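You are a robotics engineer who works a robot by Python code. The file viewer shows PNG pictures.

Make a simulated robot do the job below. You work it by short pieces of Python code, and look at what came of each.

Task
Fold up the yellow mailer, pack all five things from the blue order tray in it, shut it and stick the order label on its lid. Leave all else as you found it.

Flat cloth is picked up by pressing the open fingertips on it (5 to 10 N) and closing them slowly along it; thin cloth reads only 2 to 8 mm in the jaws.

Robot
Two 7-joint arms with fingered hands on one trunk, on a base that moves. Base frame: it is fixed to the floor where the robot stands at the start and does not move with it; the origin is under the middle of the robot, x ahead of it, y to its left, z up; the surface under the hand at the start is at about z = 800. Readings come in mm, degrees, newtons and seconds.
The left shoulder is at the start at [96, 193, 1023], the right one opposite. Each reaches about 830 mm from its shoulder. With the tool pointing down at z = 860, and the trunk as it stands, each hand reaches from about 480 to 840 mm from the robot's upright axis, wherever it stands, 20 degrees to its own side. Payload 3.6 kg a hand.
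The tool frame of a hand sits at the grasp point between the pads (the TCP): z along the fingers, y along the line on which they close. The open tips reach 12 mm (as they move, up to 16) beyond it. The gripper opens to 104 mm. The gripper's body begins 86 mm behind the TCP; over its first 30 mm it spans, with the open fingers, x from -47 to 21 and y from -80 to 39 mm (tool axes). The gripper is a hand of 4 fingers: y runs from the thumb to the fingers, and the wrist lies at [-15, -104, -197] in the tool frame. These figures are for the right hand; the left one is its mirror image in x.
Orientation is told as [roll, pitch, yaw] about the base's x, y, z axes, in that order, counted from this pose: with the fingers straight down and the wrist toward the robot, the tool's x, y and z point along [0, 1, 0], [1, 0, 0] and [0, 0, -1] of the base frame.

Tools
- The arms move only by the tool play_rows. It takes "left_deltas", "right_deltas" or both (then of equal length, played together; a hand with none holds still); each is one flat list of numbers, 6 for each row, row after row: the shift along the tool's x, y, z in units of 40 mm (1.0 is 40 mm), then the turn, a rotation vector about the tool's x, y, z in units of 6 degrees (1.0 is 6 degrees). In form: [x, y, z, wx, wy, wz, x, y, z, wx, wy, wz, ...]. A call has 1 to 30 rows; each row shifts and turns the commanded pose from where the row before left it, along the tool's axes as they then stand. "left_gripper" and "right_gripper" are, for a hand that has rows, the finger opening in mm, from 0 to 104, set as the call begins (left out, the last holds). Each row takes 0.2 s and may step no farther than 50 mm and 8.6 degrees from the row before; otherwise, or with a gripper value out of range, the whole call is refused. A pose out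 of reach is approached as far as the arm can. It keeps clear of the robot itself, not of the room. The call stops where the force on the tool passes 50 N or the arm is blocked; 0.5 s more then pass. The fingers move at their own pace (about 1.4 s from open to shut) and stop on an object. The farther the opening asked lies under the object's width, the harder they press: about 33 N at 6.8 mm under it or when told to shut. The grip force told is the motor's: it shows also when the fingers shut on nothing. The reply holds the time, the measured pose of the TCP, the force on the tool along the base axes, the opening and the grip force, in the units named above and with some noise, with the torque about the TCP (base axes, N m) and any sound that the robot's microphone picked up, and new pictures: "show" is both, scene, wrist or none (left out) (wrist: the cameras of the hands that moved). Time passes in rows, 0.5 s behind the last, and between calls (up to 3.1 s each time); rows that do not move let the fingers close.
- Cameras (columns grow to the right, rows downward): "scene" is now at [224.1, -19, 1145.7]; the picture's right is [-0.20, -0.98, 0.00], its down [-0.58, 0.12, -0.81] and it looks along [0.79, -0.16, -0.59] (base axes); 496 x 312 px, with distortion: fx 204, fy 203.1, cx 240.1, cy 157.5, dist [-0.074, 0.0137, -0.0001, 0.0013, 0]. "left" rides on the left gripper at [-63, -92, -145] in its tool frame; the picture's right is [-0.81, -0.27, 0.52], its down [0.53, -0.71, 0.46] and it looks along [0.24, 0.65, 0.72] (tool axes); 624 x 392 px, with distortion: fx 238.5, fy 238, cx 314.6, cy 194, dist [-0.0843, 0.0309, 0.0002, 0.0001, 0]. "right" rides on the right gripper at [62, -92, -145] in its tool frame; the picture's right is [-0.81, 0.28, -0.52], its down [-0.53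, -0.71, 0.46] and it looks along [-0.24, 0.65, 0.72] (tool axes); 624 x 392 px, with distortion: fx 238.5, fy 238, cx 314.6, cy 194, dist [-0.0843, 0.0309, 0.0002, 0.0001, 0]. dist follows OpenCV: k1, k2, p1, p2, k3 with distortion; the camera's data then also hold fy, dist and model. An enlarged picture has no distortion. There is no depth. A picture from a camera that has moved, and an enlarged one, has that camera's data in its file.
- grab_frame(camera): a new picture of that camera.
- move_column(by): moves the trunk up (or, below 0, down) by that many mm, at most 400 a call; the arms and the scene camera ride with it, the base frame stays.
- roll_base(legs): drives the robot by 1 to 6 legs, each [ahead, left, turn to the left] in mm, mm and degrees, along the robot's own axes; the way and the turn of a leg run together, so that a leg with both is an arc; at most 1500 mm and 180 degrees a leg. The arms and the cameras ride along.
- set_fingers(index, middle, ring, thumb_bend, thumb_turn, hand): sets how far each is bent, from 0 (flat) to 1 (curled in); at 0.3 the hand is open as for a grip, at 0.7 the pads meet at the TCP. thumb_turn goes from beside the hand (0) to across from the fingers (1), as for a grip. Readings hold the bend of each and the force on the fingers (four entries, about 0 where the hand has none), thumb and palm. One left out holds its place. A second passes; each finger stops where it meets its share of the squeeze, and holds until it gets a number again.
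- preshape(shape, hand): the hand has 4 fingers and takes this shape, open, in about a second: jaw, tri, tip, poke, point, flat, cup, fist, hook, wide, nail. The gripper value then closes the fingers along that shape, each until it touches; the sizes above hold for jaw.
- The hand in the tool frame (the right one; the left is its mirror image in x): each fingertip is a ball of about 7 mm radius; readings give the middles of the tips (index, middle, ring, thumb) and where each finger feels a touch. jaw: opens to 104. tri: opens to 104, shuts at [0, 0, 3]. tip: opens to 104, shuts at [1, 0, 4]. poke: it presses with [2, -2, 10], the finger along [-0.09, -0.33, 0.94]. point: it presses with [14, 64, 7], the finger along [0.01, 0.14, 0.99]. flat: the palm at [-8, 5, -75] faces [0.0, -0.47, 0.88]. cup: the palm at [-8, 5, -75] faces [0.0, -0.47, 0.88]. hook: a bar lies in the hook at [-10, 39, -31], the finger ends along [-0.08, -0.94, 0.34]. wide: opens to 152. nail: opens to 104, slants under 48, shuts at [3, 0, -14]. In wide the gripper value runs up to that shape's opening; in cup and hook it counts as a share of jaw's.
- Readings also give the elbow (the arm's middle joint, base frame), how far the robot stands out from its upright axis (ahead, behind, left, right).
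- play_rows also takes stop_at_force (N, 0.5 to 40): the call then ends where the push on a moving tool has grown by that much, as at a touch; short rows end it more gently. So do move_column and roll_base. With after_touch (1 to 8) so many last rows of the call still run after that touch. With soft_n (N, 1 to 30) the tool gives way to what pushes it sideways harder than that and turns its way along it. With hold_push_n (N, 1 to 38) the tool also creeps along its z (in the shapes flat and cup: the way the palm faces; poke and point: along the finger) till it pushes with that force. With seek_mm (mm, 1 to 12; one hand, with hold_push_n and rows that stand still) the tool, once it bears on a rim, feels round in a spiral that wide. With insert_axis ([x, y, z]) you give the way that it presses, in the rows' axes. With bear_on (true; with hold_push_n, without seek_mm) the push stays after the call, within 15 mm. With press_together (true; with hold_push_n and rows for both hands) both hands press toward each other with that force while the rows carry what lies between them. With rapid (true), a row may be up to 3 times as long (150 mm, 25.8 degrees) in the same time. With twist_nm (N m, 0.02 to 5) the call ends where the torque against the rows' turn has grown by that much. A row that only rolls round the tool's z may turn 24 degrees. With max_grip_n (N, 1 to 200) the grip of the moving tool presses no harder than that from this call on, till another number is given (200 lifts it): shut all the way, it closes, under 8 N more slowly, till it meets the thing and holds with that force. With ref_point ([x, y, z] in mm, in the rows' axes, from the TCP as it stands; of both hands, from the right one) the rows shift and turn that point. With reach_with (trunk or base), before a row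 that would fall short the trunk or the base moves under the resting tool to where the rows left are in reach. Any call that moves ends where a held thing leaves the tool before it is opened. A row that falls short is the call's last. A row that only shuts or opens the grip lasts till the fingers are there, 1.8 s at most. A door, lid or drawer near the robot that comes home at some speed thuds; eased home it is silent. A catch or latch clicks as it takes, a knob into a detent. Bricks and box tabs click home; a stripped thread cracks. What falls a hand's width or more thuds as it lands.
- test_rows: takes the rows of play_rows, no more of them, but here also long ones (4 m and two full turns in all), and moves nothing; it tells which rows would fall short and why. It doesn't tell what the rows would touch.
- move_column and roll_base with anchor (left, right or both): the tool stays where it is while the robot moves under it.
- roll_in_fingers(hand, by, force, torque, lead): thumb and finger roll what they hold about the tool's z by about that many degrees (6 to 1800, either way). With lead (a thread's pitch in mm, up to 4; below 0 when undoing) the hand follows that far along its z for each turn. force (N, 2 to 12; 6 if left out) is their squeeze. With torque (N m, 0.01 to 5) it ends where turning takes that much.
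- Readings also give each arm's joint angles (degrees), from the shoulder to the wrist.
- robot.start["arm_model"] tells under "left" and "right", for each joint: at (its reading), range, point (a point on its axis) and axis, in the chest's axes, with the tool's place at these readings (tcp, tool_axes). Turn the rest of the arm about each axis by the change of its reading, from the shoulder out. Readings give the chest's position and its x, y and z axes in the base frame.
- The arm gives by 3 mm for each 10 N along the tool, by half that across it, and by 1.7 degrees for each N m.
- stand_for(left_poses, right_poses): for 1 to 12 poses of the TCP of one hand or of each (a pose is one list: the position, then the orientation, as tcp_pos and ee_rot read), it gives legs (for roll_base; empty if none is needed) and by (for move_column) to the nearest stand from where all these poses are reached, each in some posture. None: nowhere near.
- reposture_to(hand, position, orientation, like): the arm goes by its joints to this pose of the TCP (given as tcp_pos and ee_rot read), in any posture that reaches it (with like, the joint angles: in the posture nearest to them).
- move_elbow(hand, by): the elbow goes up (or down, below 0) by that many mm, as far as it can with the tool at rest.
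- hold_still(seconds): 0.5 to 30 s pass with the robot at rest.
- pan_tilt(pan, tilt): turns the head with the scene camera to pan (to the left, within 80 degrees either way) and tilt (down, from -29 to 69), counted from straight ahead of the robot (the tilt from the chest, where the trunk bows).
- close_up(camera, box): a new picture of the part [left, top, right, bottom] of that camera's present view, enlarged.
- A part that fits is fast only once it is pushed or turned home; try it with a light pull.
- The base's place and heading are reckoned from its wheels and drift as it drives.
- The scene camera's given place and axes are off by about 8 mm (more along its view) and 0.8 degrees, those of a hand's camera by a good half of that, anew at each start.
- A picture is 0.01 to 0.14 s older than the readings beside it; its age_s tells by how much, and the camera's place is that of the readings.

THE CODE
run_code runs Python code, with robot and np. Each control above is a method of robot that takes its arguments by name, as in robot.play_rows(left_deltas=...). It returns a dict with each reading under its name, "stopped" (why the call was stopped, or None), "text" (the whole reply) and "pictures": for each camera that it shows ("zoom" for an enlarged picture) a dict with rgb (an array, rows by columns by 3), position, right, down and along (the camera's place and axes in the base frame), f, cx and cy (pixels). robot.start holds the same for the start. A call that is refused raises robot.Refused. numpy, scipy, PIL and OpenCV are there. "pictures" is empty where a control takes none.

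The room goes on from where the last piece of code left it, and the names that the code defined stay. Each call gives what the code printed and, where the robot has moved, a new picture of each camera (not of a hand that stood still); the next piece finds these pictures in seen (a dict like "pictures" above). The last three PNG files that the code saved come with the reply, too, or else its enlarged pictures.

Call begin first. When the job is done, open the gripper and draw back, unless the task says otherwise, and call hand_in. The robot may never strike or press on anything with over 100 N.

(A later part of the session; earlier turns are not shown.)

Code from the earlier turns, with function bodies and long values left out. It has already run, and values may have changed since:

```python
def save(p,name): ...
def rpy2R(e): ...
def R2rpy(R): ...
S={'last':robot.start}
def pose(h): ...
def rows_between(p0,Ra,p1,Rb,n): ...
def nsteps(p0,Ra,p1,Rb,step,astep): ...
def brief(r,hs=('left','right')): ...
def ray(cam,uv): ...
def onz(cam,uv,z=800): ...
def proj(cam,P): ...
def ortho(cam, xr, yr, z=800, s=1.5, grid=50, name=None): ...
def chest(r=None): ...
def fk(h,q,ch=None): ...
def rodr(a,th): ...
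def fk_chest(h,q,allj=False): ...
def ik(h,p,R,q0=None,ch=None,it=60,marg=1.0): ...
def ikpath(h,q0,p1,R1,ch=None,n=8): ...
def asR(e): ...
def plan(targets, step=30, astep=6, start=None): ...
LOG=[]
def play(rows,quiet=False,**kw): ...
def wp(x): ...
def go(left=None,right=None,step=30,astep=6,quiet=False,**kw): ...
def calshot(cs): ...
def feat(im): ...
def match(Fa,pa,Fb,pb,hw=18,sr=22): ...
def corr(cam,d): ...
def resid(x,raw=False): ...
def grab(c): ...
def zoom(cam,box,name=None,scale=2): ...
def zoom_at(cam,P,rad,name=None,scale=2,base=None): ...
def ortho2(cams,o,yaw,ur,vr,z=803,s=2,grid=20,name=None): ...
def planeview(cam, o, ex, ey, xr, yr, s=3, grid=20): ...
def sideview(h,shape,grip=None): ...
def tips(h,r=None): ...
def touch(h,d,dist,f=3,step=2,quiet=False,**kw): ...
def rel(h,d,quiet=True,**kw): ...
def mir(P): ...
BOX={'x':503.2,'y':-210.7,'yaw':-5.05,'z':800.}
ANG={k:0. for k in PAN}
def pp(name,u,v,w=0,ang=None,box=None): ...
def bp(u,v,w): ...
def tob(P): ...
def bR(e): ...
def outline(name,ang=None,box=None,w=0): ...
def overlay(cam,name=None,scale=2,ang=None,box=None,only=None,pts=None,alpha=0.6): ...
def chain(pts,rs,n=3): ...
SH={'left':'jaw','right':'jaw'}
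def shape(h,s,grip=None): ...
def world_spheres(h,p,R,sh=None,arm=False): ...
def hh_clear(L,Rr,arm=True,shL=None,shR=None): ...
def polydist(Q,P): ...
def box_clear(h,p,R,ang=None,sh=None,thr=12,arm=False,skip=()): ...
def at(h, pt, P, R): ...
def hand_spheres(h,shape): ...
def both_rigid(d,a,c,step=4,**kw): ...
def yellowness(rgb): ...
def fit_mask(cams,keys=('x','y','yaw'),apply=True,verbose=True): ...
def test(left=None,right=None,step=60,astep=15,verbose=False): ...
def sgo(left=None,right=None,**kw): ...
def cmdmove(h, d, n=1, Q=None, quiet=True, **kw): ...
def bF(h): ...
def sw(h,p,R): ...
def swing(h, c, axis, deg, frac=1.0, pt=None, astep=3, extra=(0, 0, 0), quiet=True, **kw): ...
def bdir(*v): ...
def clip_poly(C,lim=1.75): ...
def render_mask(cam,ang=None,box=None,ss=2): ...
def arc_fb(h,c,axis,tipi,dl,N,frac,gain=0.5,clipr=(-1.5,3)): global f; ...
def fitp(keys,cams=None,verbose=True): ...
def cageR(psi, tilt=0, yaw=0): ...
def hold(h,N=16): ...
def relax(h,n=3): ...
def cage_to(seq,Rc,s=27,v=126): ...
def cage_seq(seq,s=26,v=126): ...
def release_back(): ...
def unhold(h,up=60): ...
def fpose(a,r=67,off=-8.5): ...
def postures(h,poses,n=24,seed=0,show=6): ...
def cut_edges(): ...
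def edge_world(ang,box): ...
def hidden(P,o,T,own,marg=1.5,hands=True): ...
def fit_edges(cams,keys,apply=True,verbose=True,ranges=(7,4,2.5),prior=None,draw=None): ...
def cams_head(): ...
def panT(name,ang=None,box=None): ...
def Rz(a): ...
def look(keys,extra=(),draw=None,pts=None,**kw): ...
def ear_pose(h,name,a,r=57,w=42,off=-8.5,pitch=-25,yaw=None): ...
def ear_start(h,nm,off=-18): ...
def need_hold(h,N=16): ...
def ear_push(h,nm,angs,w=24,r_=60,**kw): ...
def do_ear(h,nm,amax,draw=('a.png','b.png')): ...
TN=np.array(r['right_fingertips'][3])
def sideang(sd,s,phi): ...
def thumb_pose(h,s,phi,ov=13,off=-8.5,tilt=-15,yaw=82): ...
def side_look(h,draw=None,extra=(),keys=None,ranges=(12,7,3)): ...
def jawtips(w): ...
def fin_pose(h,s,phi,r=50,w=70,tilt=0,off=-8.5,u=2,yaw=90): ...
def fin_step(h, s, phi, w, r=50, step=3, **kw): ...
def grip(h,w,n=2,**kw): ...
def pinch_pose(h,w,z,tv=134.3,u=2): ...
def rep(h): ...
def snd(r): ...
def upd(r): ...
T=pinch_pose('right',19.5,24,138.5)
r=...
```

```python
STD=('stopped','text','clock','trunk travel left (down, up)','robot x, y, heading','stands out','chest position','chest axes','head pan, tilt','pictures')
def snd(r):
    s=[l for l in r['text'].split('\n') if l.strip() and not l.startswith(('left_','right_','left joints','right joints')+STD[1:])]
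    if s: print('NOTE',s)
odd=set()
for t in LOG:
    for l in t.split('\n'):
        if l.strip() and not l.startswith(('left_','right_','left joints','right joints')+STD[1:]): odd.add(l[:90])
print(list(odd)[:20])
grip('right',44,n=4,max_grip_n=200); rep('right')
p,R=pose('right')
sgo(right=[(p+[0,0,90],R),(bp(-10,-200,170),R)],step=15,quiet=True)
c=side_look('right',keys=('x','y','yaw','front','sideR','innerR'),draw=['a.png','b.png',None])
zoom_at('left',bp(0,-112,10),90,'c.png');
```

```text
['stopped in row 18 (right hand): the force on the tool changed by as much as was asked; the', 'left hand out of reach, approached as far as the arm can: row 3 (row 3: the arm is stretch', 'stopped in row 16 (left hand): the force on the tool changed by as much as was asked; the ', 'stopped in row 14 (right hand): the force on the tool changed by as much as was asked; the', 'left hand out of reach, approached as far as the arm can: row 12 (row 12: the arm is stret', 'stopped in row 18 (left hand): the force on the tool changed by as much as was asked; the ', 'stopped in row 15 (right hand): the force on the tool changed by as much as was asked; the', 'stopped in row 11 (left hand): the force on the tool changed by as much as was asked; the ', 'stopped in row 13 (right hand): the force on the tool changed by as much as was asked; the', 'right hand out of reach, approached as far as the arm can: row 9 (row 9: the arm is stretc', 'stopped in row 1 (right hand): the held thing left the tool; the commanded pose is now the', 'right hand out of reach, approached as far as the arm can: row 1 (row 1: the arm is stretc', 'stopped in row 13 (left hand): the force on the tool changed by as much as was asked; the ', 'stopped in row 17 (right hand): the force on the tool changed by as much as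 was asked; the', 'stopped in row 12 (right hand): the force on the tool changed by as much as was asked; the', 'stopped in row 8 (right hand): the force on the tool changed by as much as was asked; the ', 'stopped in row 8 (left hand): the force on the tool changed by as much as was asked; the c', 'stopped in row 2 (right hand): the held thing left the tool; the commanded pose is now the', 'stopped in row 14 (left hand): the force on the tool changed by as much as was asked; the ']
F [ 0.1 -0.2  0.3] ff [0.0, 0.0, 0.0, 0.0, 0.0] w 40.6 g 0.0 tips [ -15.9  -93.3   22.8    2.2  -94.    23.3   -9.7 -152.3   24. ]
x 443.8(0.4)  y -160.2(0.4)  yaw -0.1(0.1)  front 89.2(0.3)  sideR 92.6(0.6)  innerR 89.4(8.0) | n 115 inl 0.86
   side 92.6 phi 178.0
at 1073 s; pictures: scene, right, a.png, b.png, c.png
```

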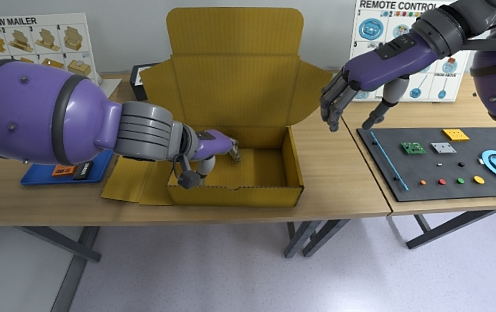

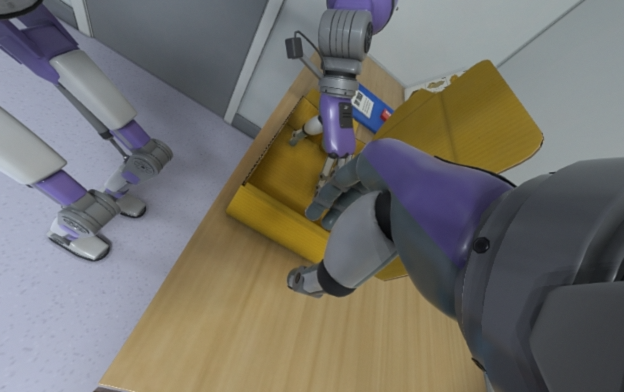

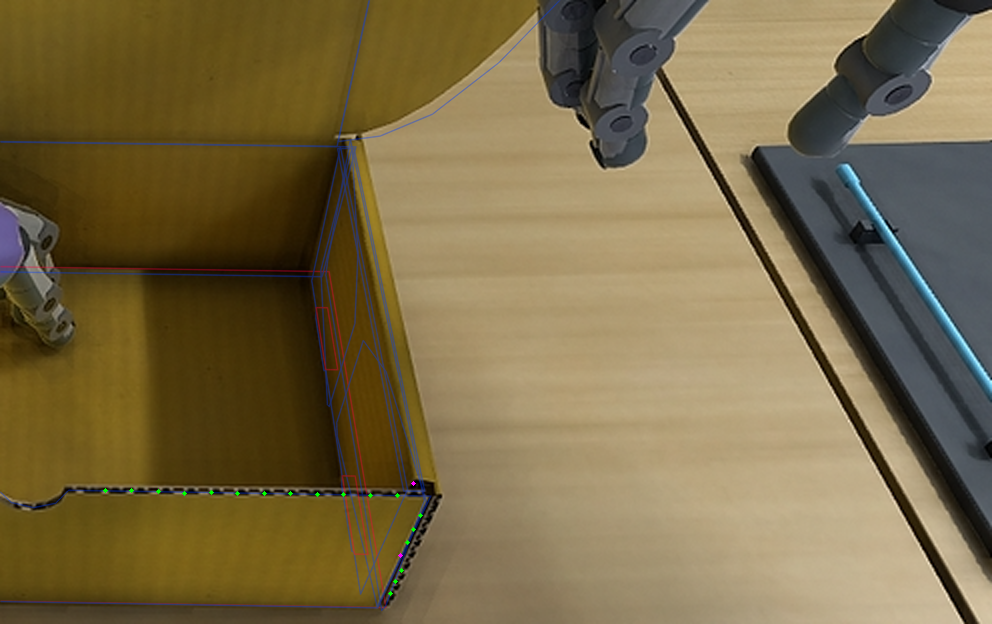

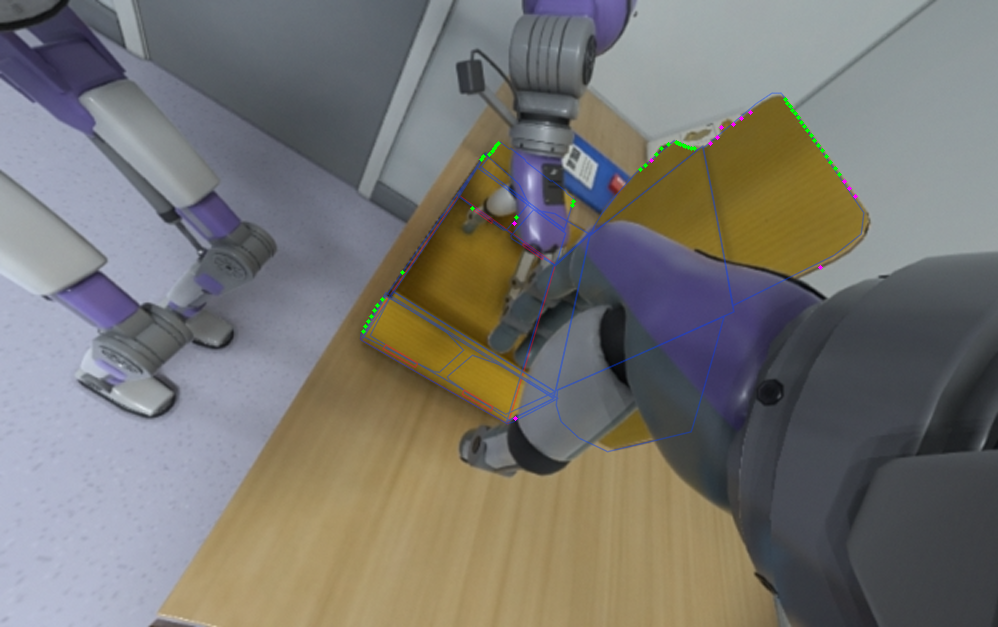

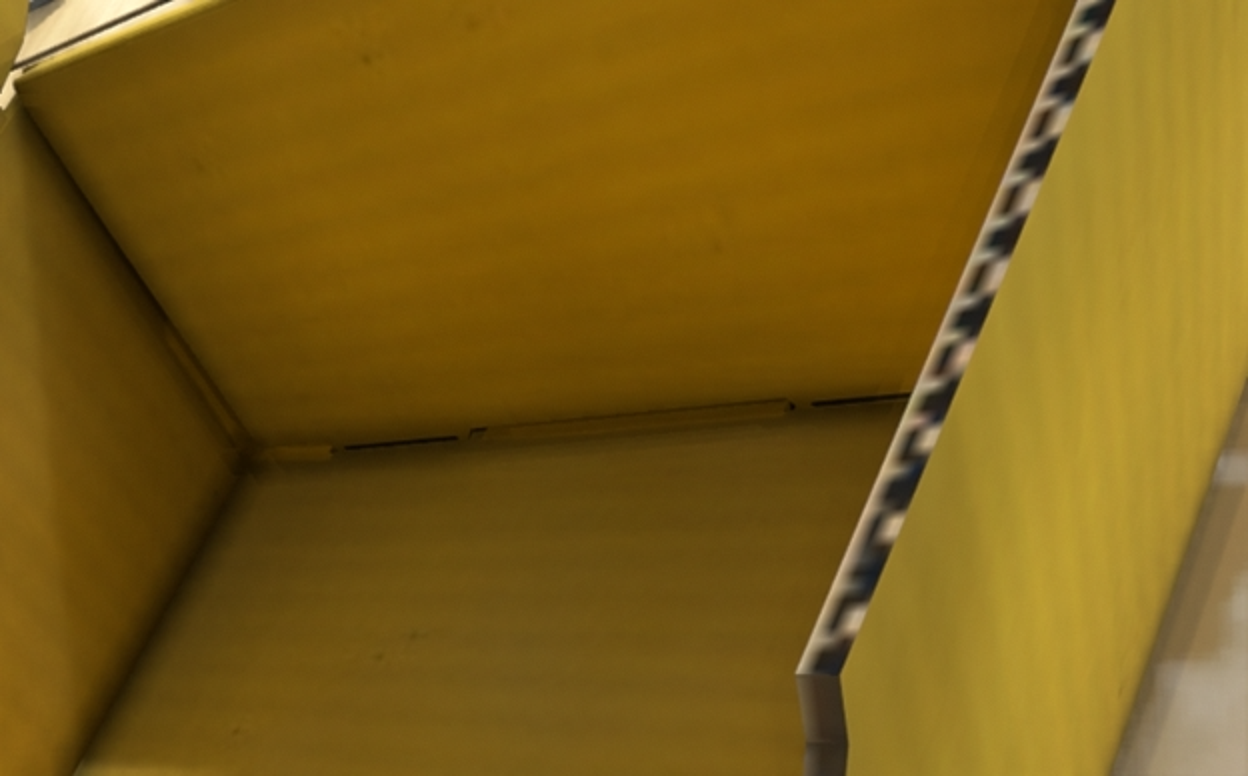

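```python
import linecache
ANG.update({'sideR':90,'stripR':90,'innerR':90,'earFR':90,'earBR':90})
ks=[k for k in linecache.cache if k.startswith('code')]
print(ks[-30:])
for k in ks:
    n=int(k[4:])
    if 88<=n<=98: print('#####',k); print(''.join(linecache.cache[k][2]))
```

```text
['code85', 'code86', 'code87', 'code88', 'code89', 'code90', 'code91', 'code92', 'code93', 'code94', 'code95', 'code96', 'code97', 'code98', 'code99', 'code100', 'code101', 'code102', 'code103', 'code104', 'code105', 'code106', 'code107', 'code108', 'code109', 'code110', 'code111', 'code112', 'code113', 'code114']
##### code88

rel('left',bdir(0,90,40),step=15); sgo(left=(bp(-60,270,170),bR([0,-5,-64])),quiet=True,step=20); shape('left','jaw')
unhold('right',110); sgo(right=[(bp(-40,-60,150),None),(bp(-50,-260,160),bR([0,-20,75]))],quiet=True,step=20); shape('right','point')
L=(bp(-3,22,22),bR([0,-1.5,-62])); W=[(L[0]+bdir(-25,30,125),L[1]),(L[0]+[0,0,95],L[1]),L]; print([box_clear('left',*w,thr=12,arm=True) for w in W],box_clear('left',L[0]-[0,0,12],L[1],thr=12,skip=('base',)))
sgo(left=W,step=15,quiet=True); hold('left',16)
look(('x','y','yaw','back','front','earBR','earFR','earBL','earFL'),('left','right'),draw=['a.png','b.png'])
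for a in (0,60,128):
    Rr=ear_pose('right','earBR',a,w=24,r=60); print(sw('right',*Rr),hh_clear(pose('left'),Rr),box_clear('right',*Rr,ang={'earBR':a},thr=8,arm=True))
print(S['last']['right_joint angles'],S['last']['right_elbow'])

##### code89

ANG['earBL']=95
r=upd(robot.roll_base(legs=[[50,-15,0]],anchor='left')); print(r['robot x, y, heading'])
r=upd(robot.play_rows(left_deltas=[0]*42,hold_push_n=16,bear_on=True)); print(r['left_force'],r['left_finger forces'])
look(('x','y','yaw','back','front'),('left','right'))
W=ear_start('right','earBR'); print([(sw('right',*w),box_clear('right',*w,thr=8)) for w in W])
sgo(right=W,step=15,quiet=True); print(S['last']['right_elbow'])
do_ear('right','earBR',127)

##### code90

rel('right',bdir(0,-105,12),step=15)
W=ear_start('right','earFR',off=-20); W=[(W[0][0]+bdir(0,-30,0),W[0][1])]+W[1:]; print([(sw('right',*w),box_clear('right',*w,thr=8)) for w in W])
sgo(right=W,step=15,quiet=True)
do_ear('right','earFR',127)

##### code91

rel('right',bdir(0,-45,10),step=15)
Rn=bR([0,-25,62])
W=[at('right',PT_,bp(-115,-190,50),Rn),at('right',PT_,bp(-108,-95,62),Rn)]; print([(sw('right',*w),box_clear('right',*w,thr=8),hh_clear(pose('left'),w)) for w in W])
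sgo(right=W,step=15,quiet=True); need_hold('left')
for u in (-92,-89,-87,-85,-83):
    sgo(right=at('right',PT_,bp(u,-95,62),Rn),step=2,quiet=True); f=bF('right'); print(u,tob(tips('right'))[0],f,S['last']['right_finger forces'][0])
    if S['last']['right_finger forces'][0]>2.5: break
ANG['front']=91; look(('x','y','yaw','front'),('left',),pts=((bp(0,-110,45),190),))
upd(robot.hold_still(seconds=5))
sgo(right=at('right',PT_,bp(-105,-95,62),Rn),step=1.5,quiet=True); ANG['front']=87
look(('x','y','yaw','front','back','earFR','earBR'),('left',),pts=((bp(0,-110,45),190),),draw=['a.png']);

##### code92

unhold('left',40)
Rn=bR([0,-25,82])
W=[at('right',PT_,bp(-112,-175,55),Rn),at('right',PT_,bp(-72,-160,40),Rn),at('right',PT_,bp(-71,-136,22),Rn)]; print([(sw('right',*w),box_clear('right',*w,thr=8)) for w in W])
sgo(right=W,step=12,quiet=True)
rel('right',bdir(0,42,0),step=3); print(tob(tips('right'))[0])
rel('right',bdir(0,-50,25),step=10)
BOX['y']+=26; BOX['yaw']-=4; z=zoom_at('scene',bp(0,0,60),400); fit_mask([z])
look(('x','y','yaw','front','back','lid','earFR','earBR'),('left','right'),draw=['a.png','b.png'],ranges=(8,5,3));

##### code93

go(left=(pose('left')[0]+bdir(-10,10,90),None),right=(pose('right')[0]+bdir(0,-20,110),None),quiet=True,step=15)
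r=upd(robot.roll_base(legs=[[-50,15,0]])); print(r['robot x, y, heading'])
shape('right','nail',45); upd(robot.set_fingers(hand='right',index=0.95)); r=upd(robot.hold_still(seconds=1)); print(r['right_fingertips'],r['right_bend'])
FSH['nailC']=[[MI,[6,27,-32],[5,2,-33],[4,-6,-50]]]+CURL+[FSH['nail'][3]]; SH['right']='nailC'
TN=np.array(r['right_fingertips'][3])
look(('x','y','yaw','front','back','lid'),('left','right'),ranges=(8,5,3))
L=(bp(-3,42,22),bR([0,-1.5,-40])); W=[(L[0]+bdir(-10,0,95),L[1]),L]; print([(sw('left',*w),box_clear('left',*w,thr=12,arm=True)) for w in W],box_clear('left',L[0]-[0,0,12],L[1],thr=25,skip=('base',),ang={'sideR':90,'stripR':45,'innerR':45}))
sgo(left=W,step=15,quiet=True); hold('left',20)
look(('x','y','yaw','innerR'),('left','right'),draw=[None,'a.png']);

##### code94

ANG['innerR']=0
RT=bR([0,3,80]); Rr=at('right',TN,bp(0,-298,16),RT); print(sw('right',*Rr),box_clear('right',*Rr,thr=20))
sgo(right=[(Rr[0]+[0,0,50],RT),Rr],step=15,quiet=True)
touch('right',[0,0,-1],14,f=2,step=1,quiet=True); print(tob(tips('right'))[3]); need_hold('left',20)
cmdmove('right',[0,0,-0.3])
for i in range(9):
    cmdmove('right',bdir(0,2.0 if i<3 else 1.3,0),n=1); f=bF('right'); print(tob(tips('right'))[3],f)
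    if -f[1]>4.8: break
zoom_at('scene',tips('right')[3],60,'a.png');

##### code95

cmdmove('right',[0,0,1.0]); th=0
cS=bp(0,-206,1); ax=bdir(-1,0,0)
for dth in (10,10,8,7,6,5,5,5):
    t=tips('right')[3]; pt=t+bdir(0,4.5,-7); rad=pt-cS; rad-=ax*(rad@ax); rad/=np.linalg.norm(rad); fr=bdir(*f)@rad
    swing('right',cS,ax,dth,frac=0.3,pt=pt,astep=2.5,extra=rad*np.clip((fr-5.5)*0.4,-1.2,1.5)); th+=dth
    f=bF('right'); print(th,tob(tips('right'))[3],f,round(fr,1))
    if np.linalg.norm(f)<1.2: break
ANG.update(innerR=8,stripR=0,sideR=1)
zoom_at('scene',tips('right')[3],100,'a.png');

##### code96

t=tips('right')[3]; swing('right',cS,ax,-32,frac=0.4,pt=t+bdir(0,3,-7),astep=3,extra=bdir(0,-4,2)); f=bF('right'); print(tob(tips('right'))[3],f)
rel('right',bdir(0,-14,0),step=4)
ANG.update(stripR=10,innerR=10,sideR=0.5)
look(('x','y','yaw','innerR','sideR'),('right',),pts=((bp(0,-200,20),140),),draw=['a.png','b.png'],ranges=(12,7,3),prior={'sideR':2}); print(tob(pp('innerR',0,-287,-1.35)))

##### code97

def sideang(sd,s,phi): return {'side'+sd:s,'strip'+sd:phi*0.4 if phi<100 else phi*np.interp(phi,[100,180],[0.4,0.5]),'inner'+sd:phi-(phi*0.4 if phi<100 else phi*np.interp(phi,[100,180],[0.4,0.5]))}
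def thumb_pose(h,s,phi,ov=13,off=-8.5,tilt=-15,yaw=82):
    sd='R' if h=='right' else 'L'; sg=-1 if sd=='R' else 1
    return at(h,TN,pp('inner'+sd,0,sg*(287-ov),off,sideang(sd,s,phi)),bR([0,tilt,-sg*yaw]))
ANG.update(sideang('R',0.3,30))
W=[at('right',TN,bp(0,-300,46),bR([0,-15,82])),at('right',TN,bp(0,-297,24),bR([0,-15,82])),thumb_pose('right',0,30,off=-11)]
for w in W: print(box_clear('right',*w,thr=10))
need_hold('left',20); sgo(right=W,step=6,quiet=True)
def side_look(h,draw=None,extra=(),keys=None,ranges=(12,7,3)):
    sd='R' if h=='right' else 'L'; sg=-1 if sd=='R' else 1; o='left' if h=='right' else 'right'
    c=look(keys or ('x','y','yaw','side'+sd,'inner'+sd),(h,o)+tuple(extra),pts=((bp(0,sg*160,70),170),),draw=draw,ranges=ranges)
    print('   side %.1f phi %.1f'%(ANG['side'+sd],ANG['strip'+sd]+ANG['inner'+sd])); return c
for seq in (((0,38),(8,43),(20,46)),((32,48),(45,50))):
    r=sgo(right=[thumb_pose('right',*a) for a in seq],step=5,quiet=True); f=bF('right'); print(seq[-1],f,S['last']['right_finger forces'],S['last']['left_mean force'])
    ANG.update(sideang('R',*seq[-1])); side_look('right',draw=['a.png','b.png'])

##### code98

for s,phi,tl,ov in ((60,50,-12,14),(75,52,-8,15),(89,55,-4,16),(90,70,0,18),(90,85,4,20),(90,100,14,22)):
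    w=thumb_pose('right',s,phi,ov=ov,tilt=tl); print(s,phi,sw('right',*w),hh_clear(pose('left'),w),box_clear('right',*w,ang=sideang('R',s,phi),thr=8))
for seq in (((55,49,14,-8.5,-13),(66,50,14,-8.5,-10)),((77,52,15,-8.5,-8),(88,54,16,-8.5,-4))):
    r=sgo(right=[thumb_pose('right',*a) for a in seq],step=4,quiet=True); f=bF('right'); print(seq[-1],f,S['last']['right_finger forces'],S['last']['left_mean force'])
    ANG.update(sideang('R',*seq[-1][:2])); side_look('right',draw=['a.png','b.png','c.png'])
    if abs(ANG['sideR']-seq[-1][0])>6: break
at 1073 s; pictures: none, as the robot has not moved
```

```python
unhold('left',120)
p,R=pose('left'); W=[(p+bdir(-15,20,30),R),(bp(-30,200,190),bR([0,0,-70]))]
print([(sw('left',*w),box_clear('left',*w,thr=15,arm=True)) for w in W])
sgo(left=W,step=20,quiet=True)
look(('x','y','yaw','front','back','lid'),('left','right'),ranges=(8,5,3))
T=at('right',[-5,0,3],bp(0,-122.5,48),bR([0,0,90])); W=[(T[0]+[0,0,95],T[1]),T]
print([(sw('right',*w),box_clear('right',*w,sh=44.,thr=10,arm=True)) for w in W])
sgo(right=W,step=15,quiet=True)
grip('right',0,n=5,max_grip_n=12); rep('right')
r=cmdmove('right',[3,-65,0],n=16); rep('right')
grip('right',44,n=4,max_grip_n=200)
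rel('right',[0,0,110],step=15)
BOX['y']-=65; BOX['x']+=3
look(('x','y','yaw','front','back','lid','innerL','earFL','earBL'),('left','right'),ranges=(10,5,3),draw=['a.png','b.png','c.png']);
```

```text
[(303, []), (373, [])]
x 443.0(0.3)  y -157.9(0.2)  yaw 0.0(0.1)  front 89.3(0.1)  back 88.6(0.5)  lid -2.2(0.7) | n 258 inl 0.83
[(394, []), (391, [])]
F [-0.8 -0.2  0.9] ff [8.2, 3.1, 2.9, 0.0, 14.1] w 0.0 g 12.1 tips [ -11.7 -115.6   47.4    3.8 -114.7   47.    -6.8 -135.5   47.2]
F [0.5 0.4 0.2] ff [9.0, 2.9, 2.0, 0.1, 13.7] w 0.0 g 12.0 tips [  -9.4 -176.6   46.5    6.3 -177.4   47.3   -4.4 -195.6   47.4]
x 454.3(0.3)  y -224.4(0.3)  yaw -4.0(0.1)  front 89.5(0.1)  back 88.3(0.6)  lid -1.8(0.8)  innerL 7.7(0.3)  earFL 92.4(0.3)  earBL 95.2(0.2) | n 262 inl 0.89
at 1095 s; pictures: scene, right, left, a.png, b.png, c.png
```

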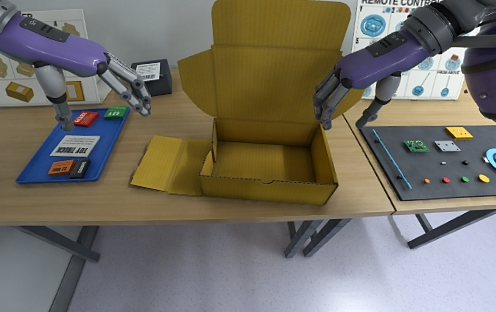

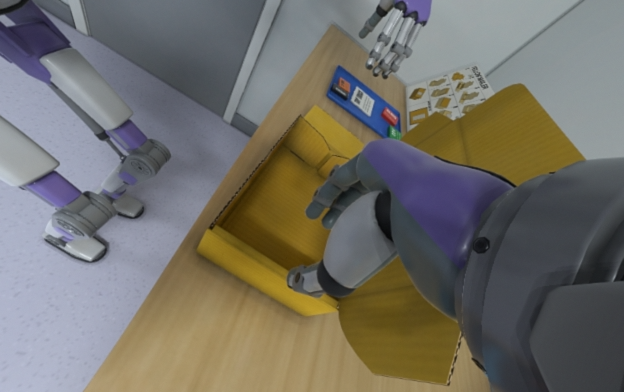

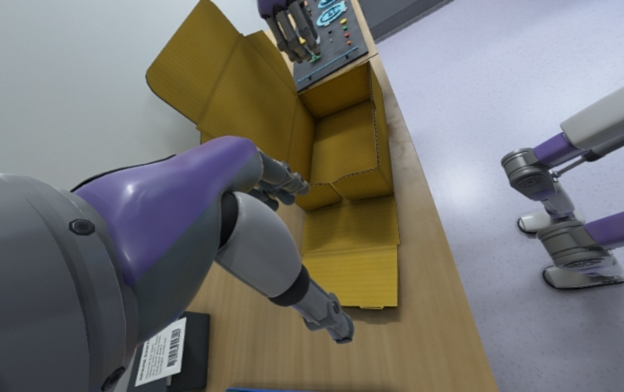

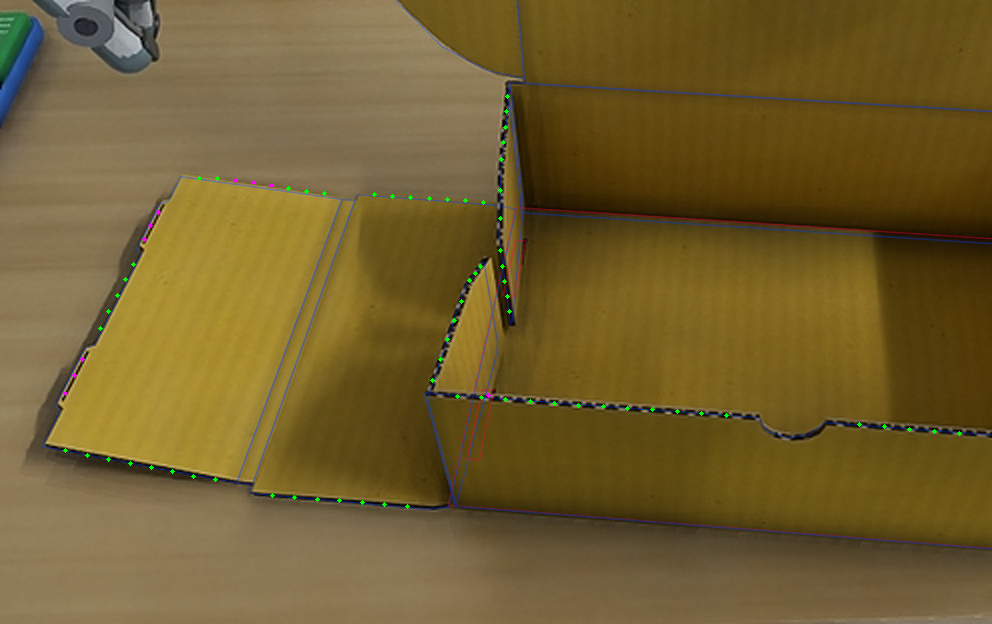

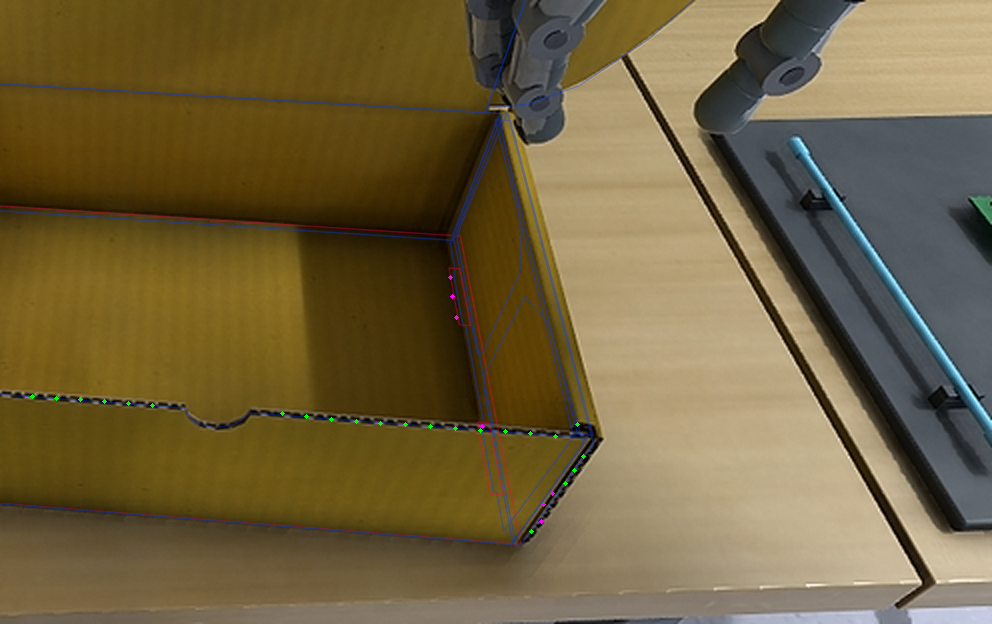

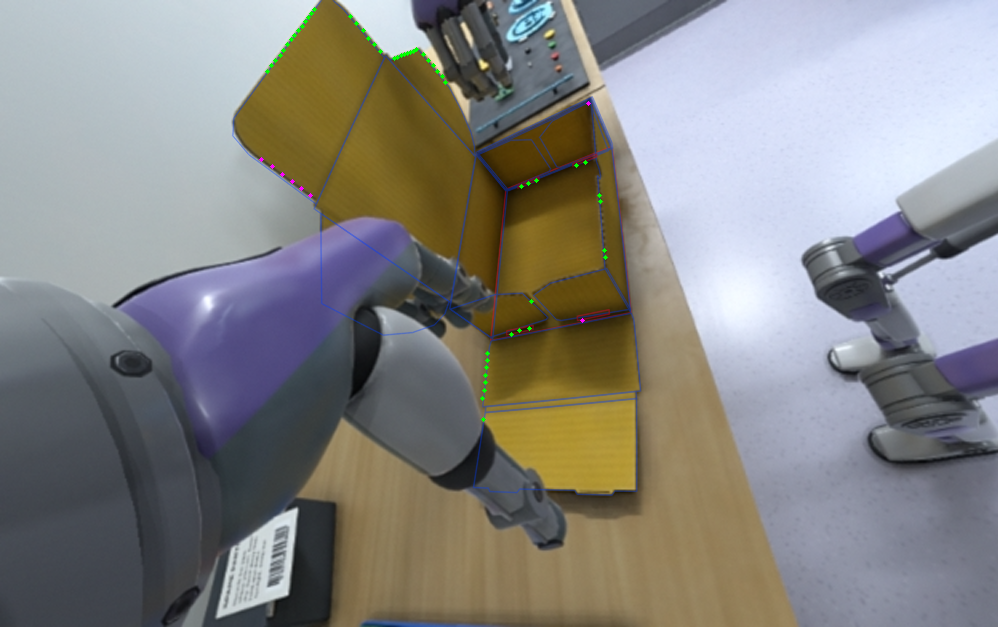

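```python
p,R=pose('right'); sgo(right=(bp(-25,-110,175),bR([0,0,70])),step=20,quiet=True)
shape('right','jaw'); grip('right',104,n=3); SH['right']='jaw'
shape('left','nail',45); upd(robot.set_fingers(hand='left',index=0.95)); r=upd(robot.hold_still(seconds=1)); print(r['left_fingertips'],r['left_bend'],TN)
SH['left']='nailC'
Rr=(bp(-3,-42,22),bR([0,-1.5,40])); W=[(Rr[0]+bdir(-10,0,120),Rr[1]),(Rr[0]+bdir(-3,0,70),Rr[1]),Rr]
print([(sw('right',*w),box_clear('right',*w,thr=12,arm=True),hh_clear(pose('left'),w)) for w in W],box_clear('right',Rr[0]-[0,0,12],Rr[1],thr=25,skip=('base',)))
for a in ((0,30),(45,50),(88,54,16,-8.5,-4),(88,84,20,-8.5,3)):
    w=thumb_pose('left',*a); print(a,sw('left',*w),hh_clear(w,(Rr[0]-[0,0,11],Rr[1])))
print(S['last']['left_joint angles'],S['last']['left_elbow'],S['last']['right_elbow'])
```

```text
[[-5.1, -11.8, -49.1], [9.1, -4.9, -47.6], [25.5, -7.3, -55.6], [-0.9, -29.8, -15.0]] [0.95, 0.93, 0.95, 0.4, 1.0] [  1.2 -29.9 -15.2]
[(300, [], (234.1, 'middle', 'index')), (303, [], (241.8, 'middle', 'index')), (314, [('base', 'indextip', 11), ('base', 'middletip', 10), ('base', 'thumbtip', 9), ('table', 'thumbtip', 11)], (262.3, 'middle', 'palm'))] [('front', 'thumbtip', 24), ('back', 'middle', 19), ('back', 'middletip', 20), ('back', 'ring', 13), ('back', 'ringtip', 12), ('table', 'thumbtip', -1)]
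(0, 30) 459 (204.4, 'middle', 'index')
(45, 50) 422 (143.5, 'middle', 'palm')
(88, 54, 16, -8.5, -4) 419 (47.8, 'middle', 'palm')
(88, 84, 20, -8.5, 3) 427 (14.0, 'middle', 'palm')
[-22.2, 107.5, 69.3, 115.3, 123.2, -64.4, -32.4] [158.7, 306.1, 1144.0] [242.7, -610.4, 998.2]
at 1103 s; pictures: scene, right, left
```

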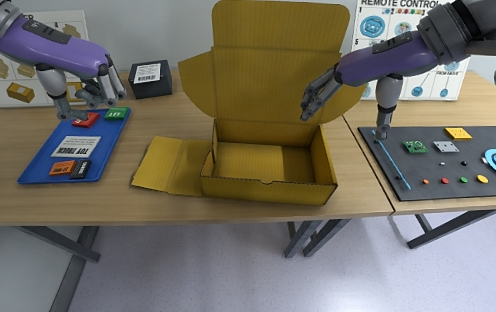

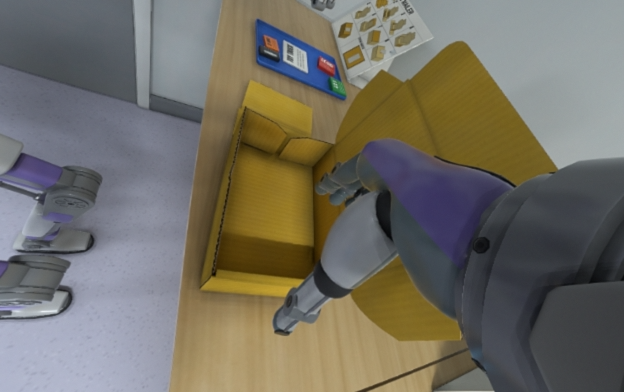

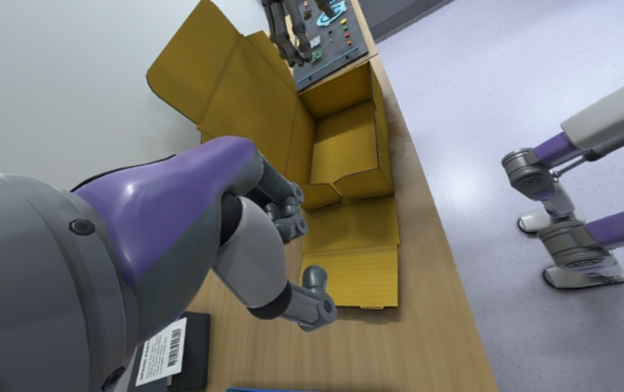

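```python
sgo(right=W,step=15,quiet=True); hold('right',20)
look(('x','y','yaw','innerL'),('left','right'))
RT=bR([0,3,-80]); Ll=at('left',TN,bp(0,299,17),RT); print(sw('left',*Ll),box_clear('left',*Ll,thr=20))
sgo(left=[(Ll[0]+[0,0,70],RT),Ll],step=15,quiet=True)
touch('left',[0,0,-1],14,f=2,step=1,quiet=True); print(tob(tips('left'))[3]); need_hold('right',20)
cmdmove('left',[0,0,0.3])
for i in range(8):
    cmdmove('left',bdir(0,-2.5,0),n=1); f=bF('left'); print(tob(tips('left'))[3],f)
    if f[1]>4.0: break
zoom_at('scene',tips('left')[3],80,'a.png');
```

```text
NOTE ["stopped in row 9 (right hand): the force on the tool changed by as much as was asked; the commanded pose now lies on the row's line, as far along as the tool got"]
hold [-3.5, -3.5, 21.1] [0.1, 8.5, 0.0, 0.0, 12.5, 0.0] [ 38.6   0.4  10.   50.  -12.    8.3 -49.2 -81.1   7.8]
x 455.1(0.2)  y -223.9(0.3)  yaw -3.9(0.1)  innerL 8.4(0.3) | n 208 inl 0.87
453 [('innerL', 'index', 12), ('innerL', 'indextip', 17), ('innerL', 'middle', 9), ('innerL', 'middletip', 14), ('innerL', 'ring', 16), ('innerL', 'thumbtip', 4), ('table', 'thumbtip', 9)]
NOTE ["stopped in row 10 (left hand): the force on the tool changed by as much as was asked; the commanded pose now lies on the row's line, as far along as the tool got"]
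[  0.6 299.3   8.9]
[  1.8 296.9  10. ] [-0.4  0.3  0.7]
[  0.9 294.1   9.2] [0.  0.1 1.2]
[  1.9 291.5   9.3] [-0.2  1.2  1.1]
[  1.2 288.1   8.5] [0.7 0.3 0.9]
[  1.2 286.5   9.5] [-0.3  1.1  1.3]
[  1.5 284.3   8.7] [-0.2  0.9  1.4]
[  1.3 280.6   9.4] [-0.   0.6  1.4]
[  1.4 279.4   9.2] [-0.8  0.7  1.2]
at 1133 s; pictures: scene, right, left, a.png
```

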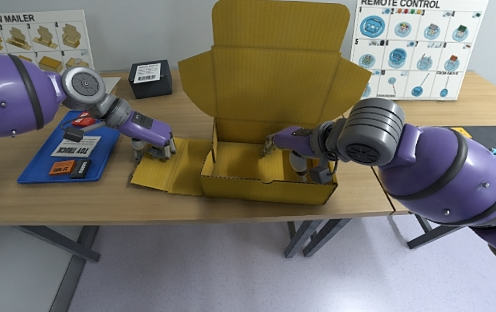

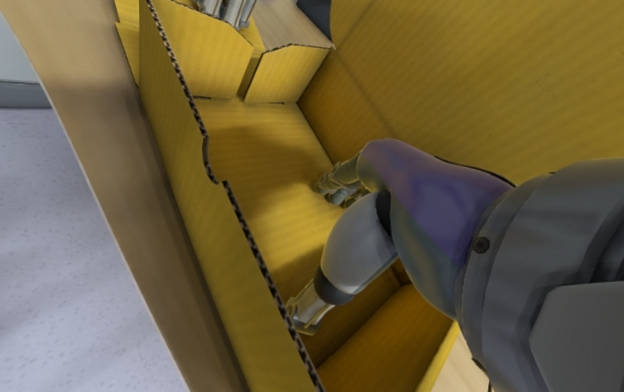

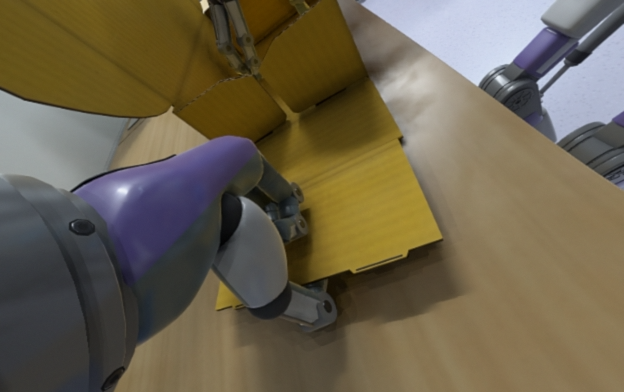

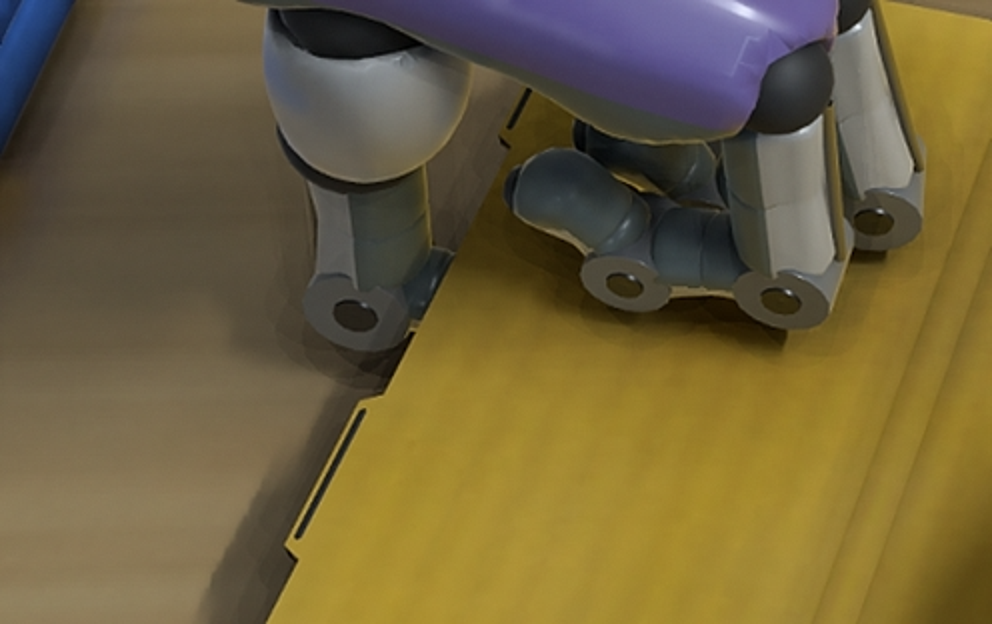

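```python
ANG.update(sideang('L',2,10)); side_look('left')
print(tob(tips('left'))[3])
seq=[(4,12,10,-8.5,-4),(8,16,12,-8.5,-12),(15,20,13,-8.5,-15),(28,24,13,-8.5,-15)]
for a in seq:
    w=thumb_pose('left',*a); print(a,tob(w[0]+w[1]@(TN*[-1,1,1])),box_clear('left',*w,ang=sideang('L',*a[:2]),thr=10))
sgo(left=[thumb_pose('left',*a) for a in seq],step=4,astep=2.5,quiet=True); print(bF('left'),S['last']['left_finger forces'],S['last']['right_mean force'])
ANG.update(sideang('L',28,24)); side_look('left',draw=['a.png','b.png']);
```

```text
x 455.1(0.2)  y -223.9(0.3)  yaw -3.9(0.1)  sideL 3.2(0.3)  innerL 3.4(0.7) | n 148 inl 0.88
   side 3.2 phi 7.4
[  1.6 279.3   9.2]
(4, 12, 10, -8.5, -4) [  0.  276.2  18. ] [('innerL', 'middle', 8), ('innerL', 'thumb', 2), ('innerL', 'thumbtip', 0)]
(8, 16, 12, -8.5, -12) [ -0.  271.5  32.3] [('innerL', 'thumb', 3), ('innerL', 'thumbtip', 0)]
(15, 20, 13, -8.5, -15) [ -0.  263.6  53.5] [('innerL', 'thumb', 5), ('innerL', 'thumbtip', 0)]
(28, 24, 13, -8.5, -15) [ -0.  244.9  86.7] [('innerL', 'thumb', 9), ('innerL', 'thumbtip', -1)]
[-0.3  0.4 -0.6] [0.0, 0.0, 0.1, 0.0, 0.8, 0.0] [-2.74, -2.76, 20.55]
x 455.2(0.2)  y -222.9(0.3)  yaw -3.9(0.1)  sideL 28.4(0.3)  innerL 13.7(0.7) | n 198 inl 0.81
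   side 28.4 phi 23.3
at 1145 s; pictures: scene, left, a.png, b.png
```

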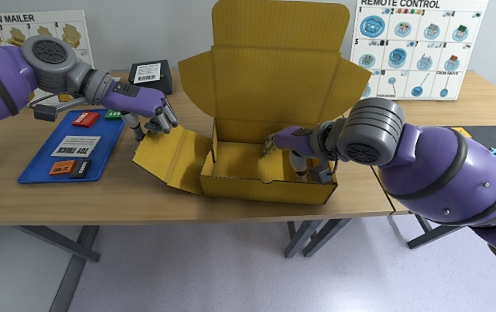

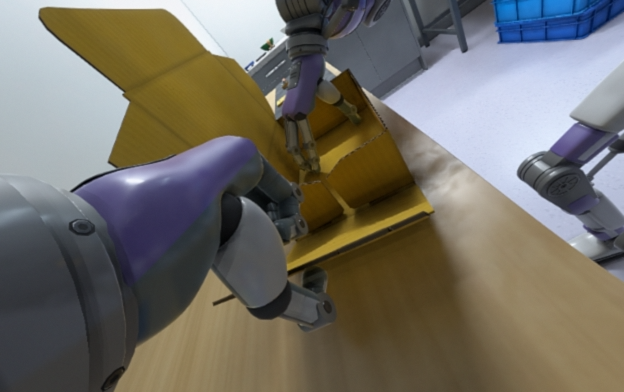

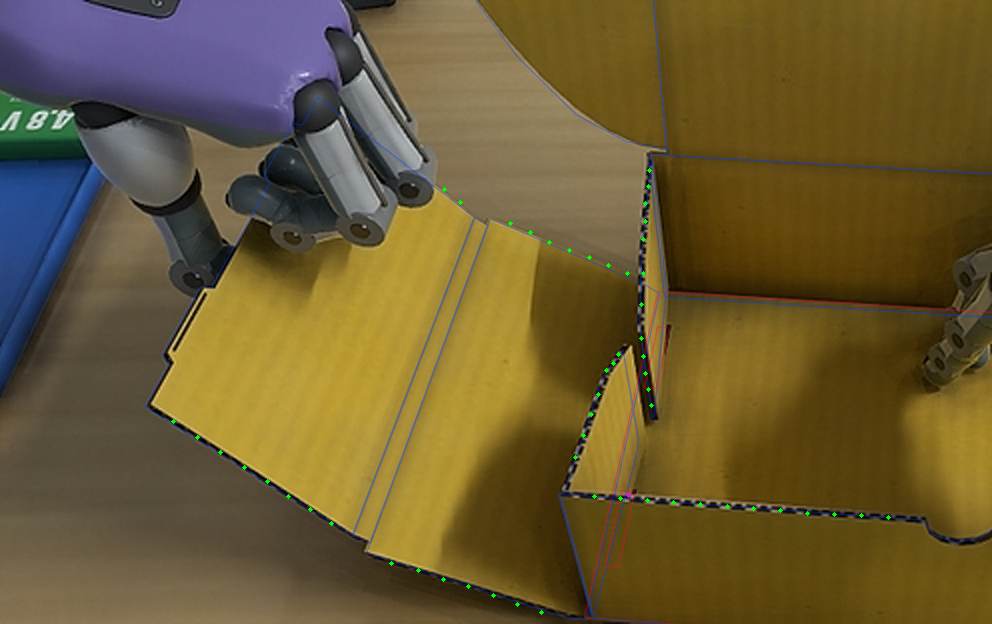

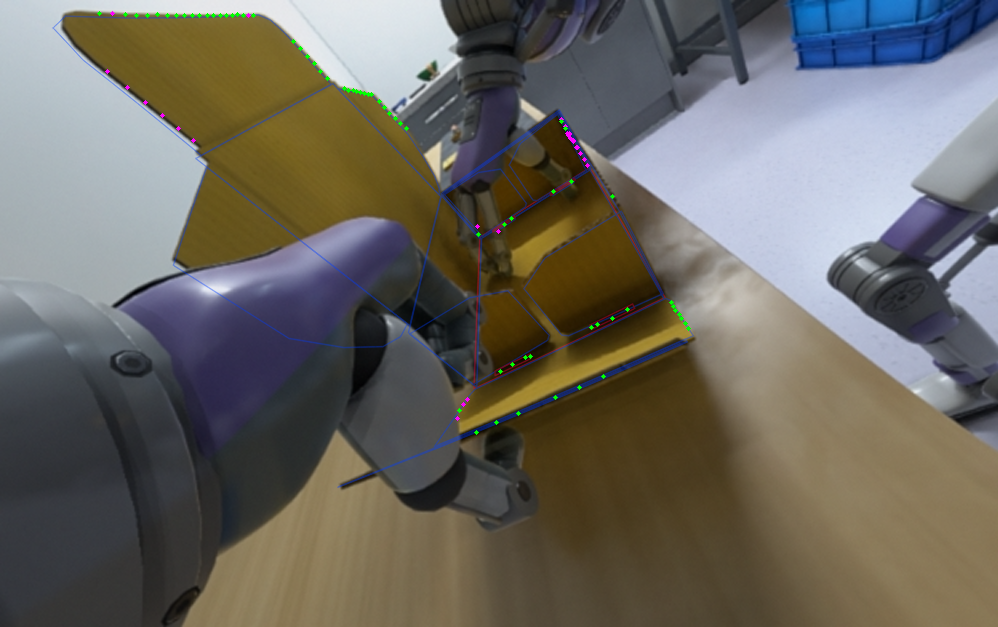

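```python
for seq in (((40,25,13,-8.5,-15),(52,26,14,-8.5,-15),(64,27,14,-8.5,-13)),((76,28,15,-8.5,-11),(87,30,16,-8.5,-8),(88,42,16,-8.5,-6))):
    for a in seq:
        w=thumb_pose('left',*a); print(a,sw('left',*w),hh_clear(w,pose('right')),box_clear('left',*w,ang=sideang('L',*a[:2]),thr=9,arm=True))
    r=sgo(left=[thumb_pose('left',*a) for a in seq],step=5,quiet=True); f=bF('left'); print(seq[-1],f,S['last']['left_finger forces'],S['last']['right_mean force'])
    ANG.update(sideang('L',*seq[-1][:2])); side_look('left',draw=['a.png','b.png','c.png'])
    if abs(ANG['sideL']-seq[-1][0])>6: break
```

```text
(40, 25, 13, -8.5, -15) 434 (174.4, 'middle', 'index') [('innerL', 'thumbtip', -1)]
(52, 26, 14, -8.5, -15) 426 (154.7, 'middle', 'palm') [('innerL', 'thumbtip', -1)]
(64, 27, 14, -8.5, -13) 420 (131.1, 'middle', 'palm') [('innerL', 'thumbtip', -1)]
(64, 27, 14, -8.5, -13) [-0.4  0.9 -0.7] [0.0, 0.0, 0.2, 0.1, 0.7, 0.1] [-2.56, -2.79, 20.66]
x 454.5(0.2)  y -223.8(0.3)  yaw -3.5(0.1)  sideL 64.3(0.2)  innerL 14.8(0.5) | n 185 inl 0.74
   side 64.3 phi 25.6
(76, 28, 15, -8.5, -11) 415 (104.7, 'middle', 'palm') [('innerL', 'ring', 8), ('innerL', 'thumbtip', -1)]
(87, 30, 16, -8.5, -8) 415 (77.7, 'middle', 'palm') [('innerL', 'ring', 7), ('innerL', 'thumbtip', -1)]
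(88, 42, 16, -8.5, -6) 417 (61.1, 'middle', 'palm') [('innerL', 'thumbtip', -1)]
(88, 42, 16, -8.5, -6) [-0.2  1.8  0.3] [0.0, 0.0, 0.1, 0.0, 1.3, 0.0] [-2.18, -2.47, 20.18]
x 455.0(0.2)  y -222.0(0.3)  yaw -3.5(0.1)  sideL 89.0(0.4)  innerL 25.3(0.7) | n 152 inl 0.77
   side 89.0 phi 42.1
at 1161 s; pictures: scene, left, a.png, b.png, c.png
```

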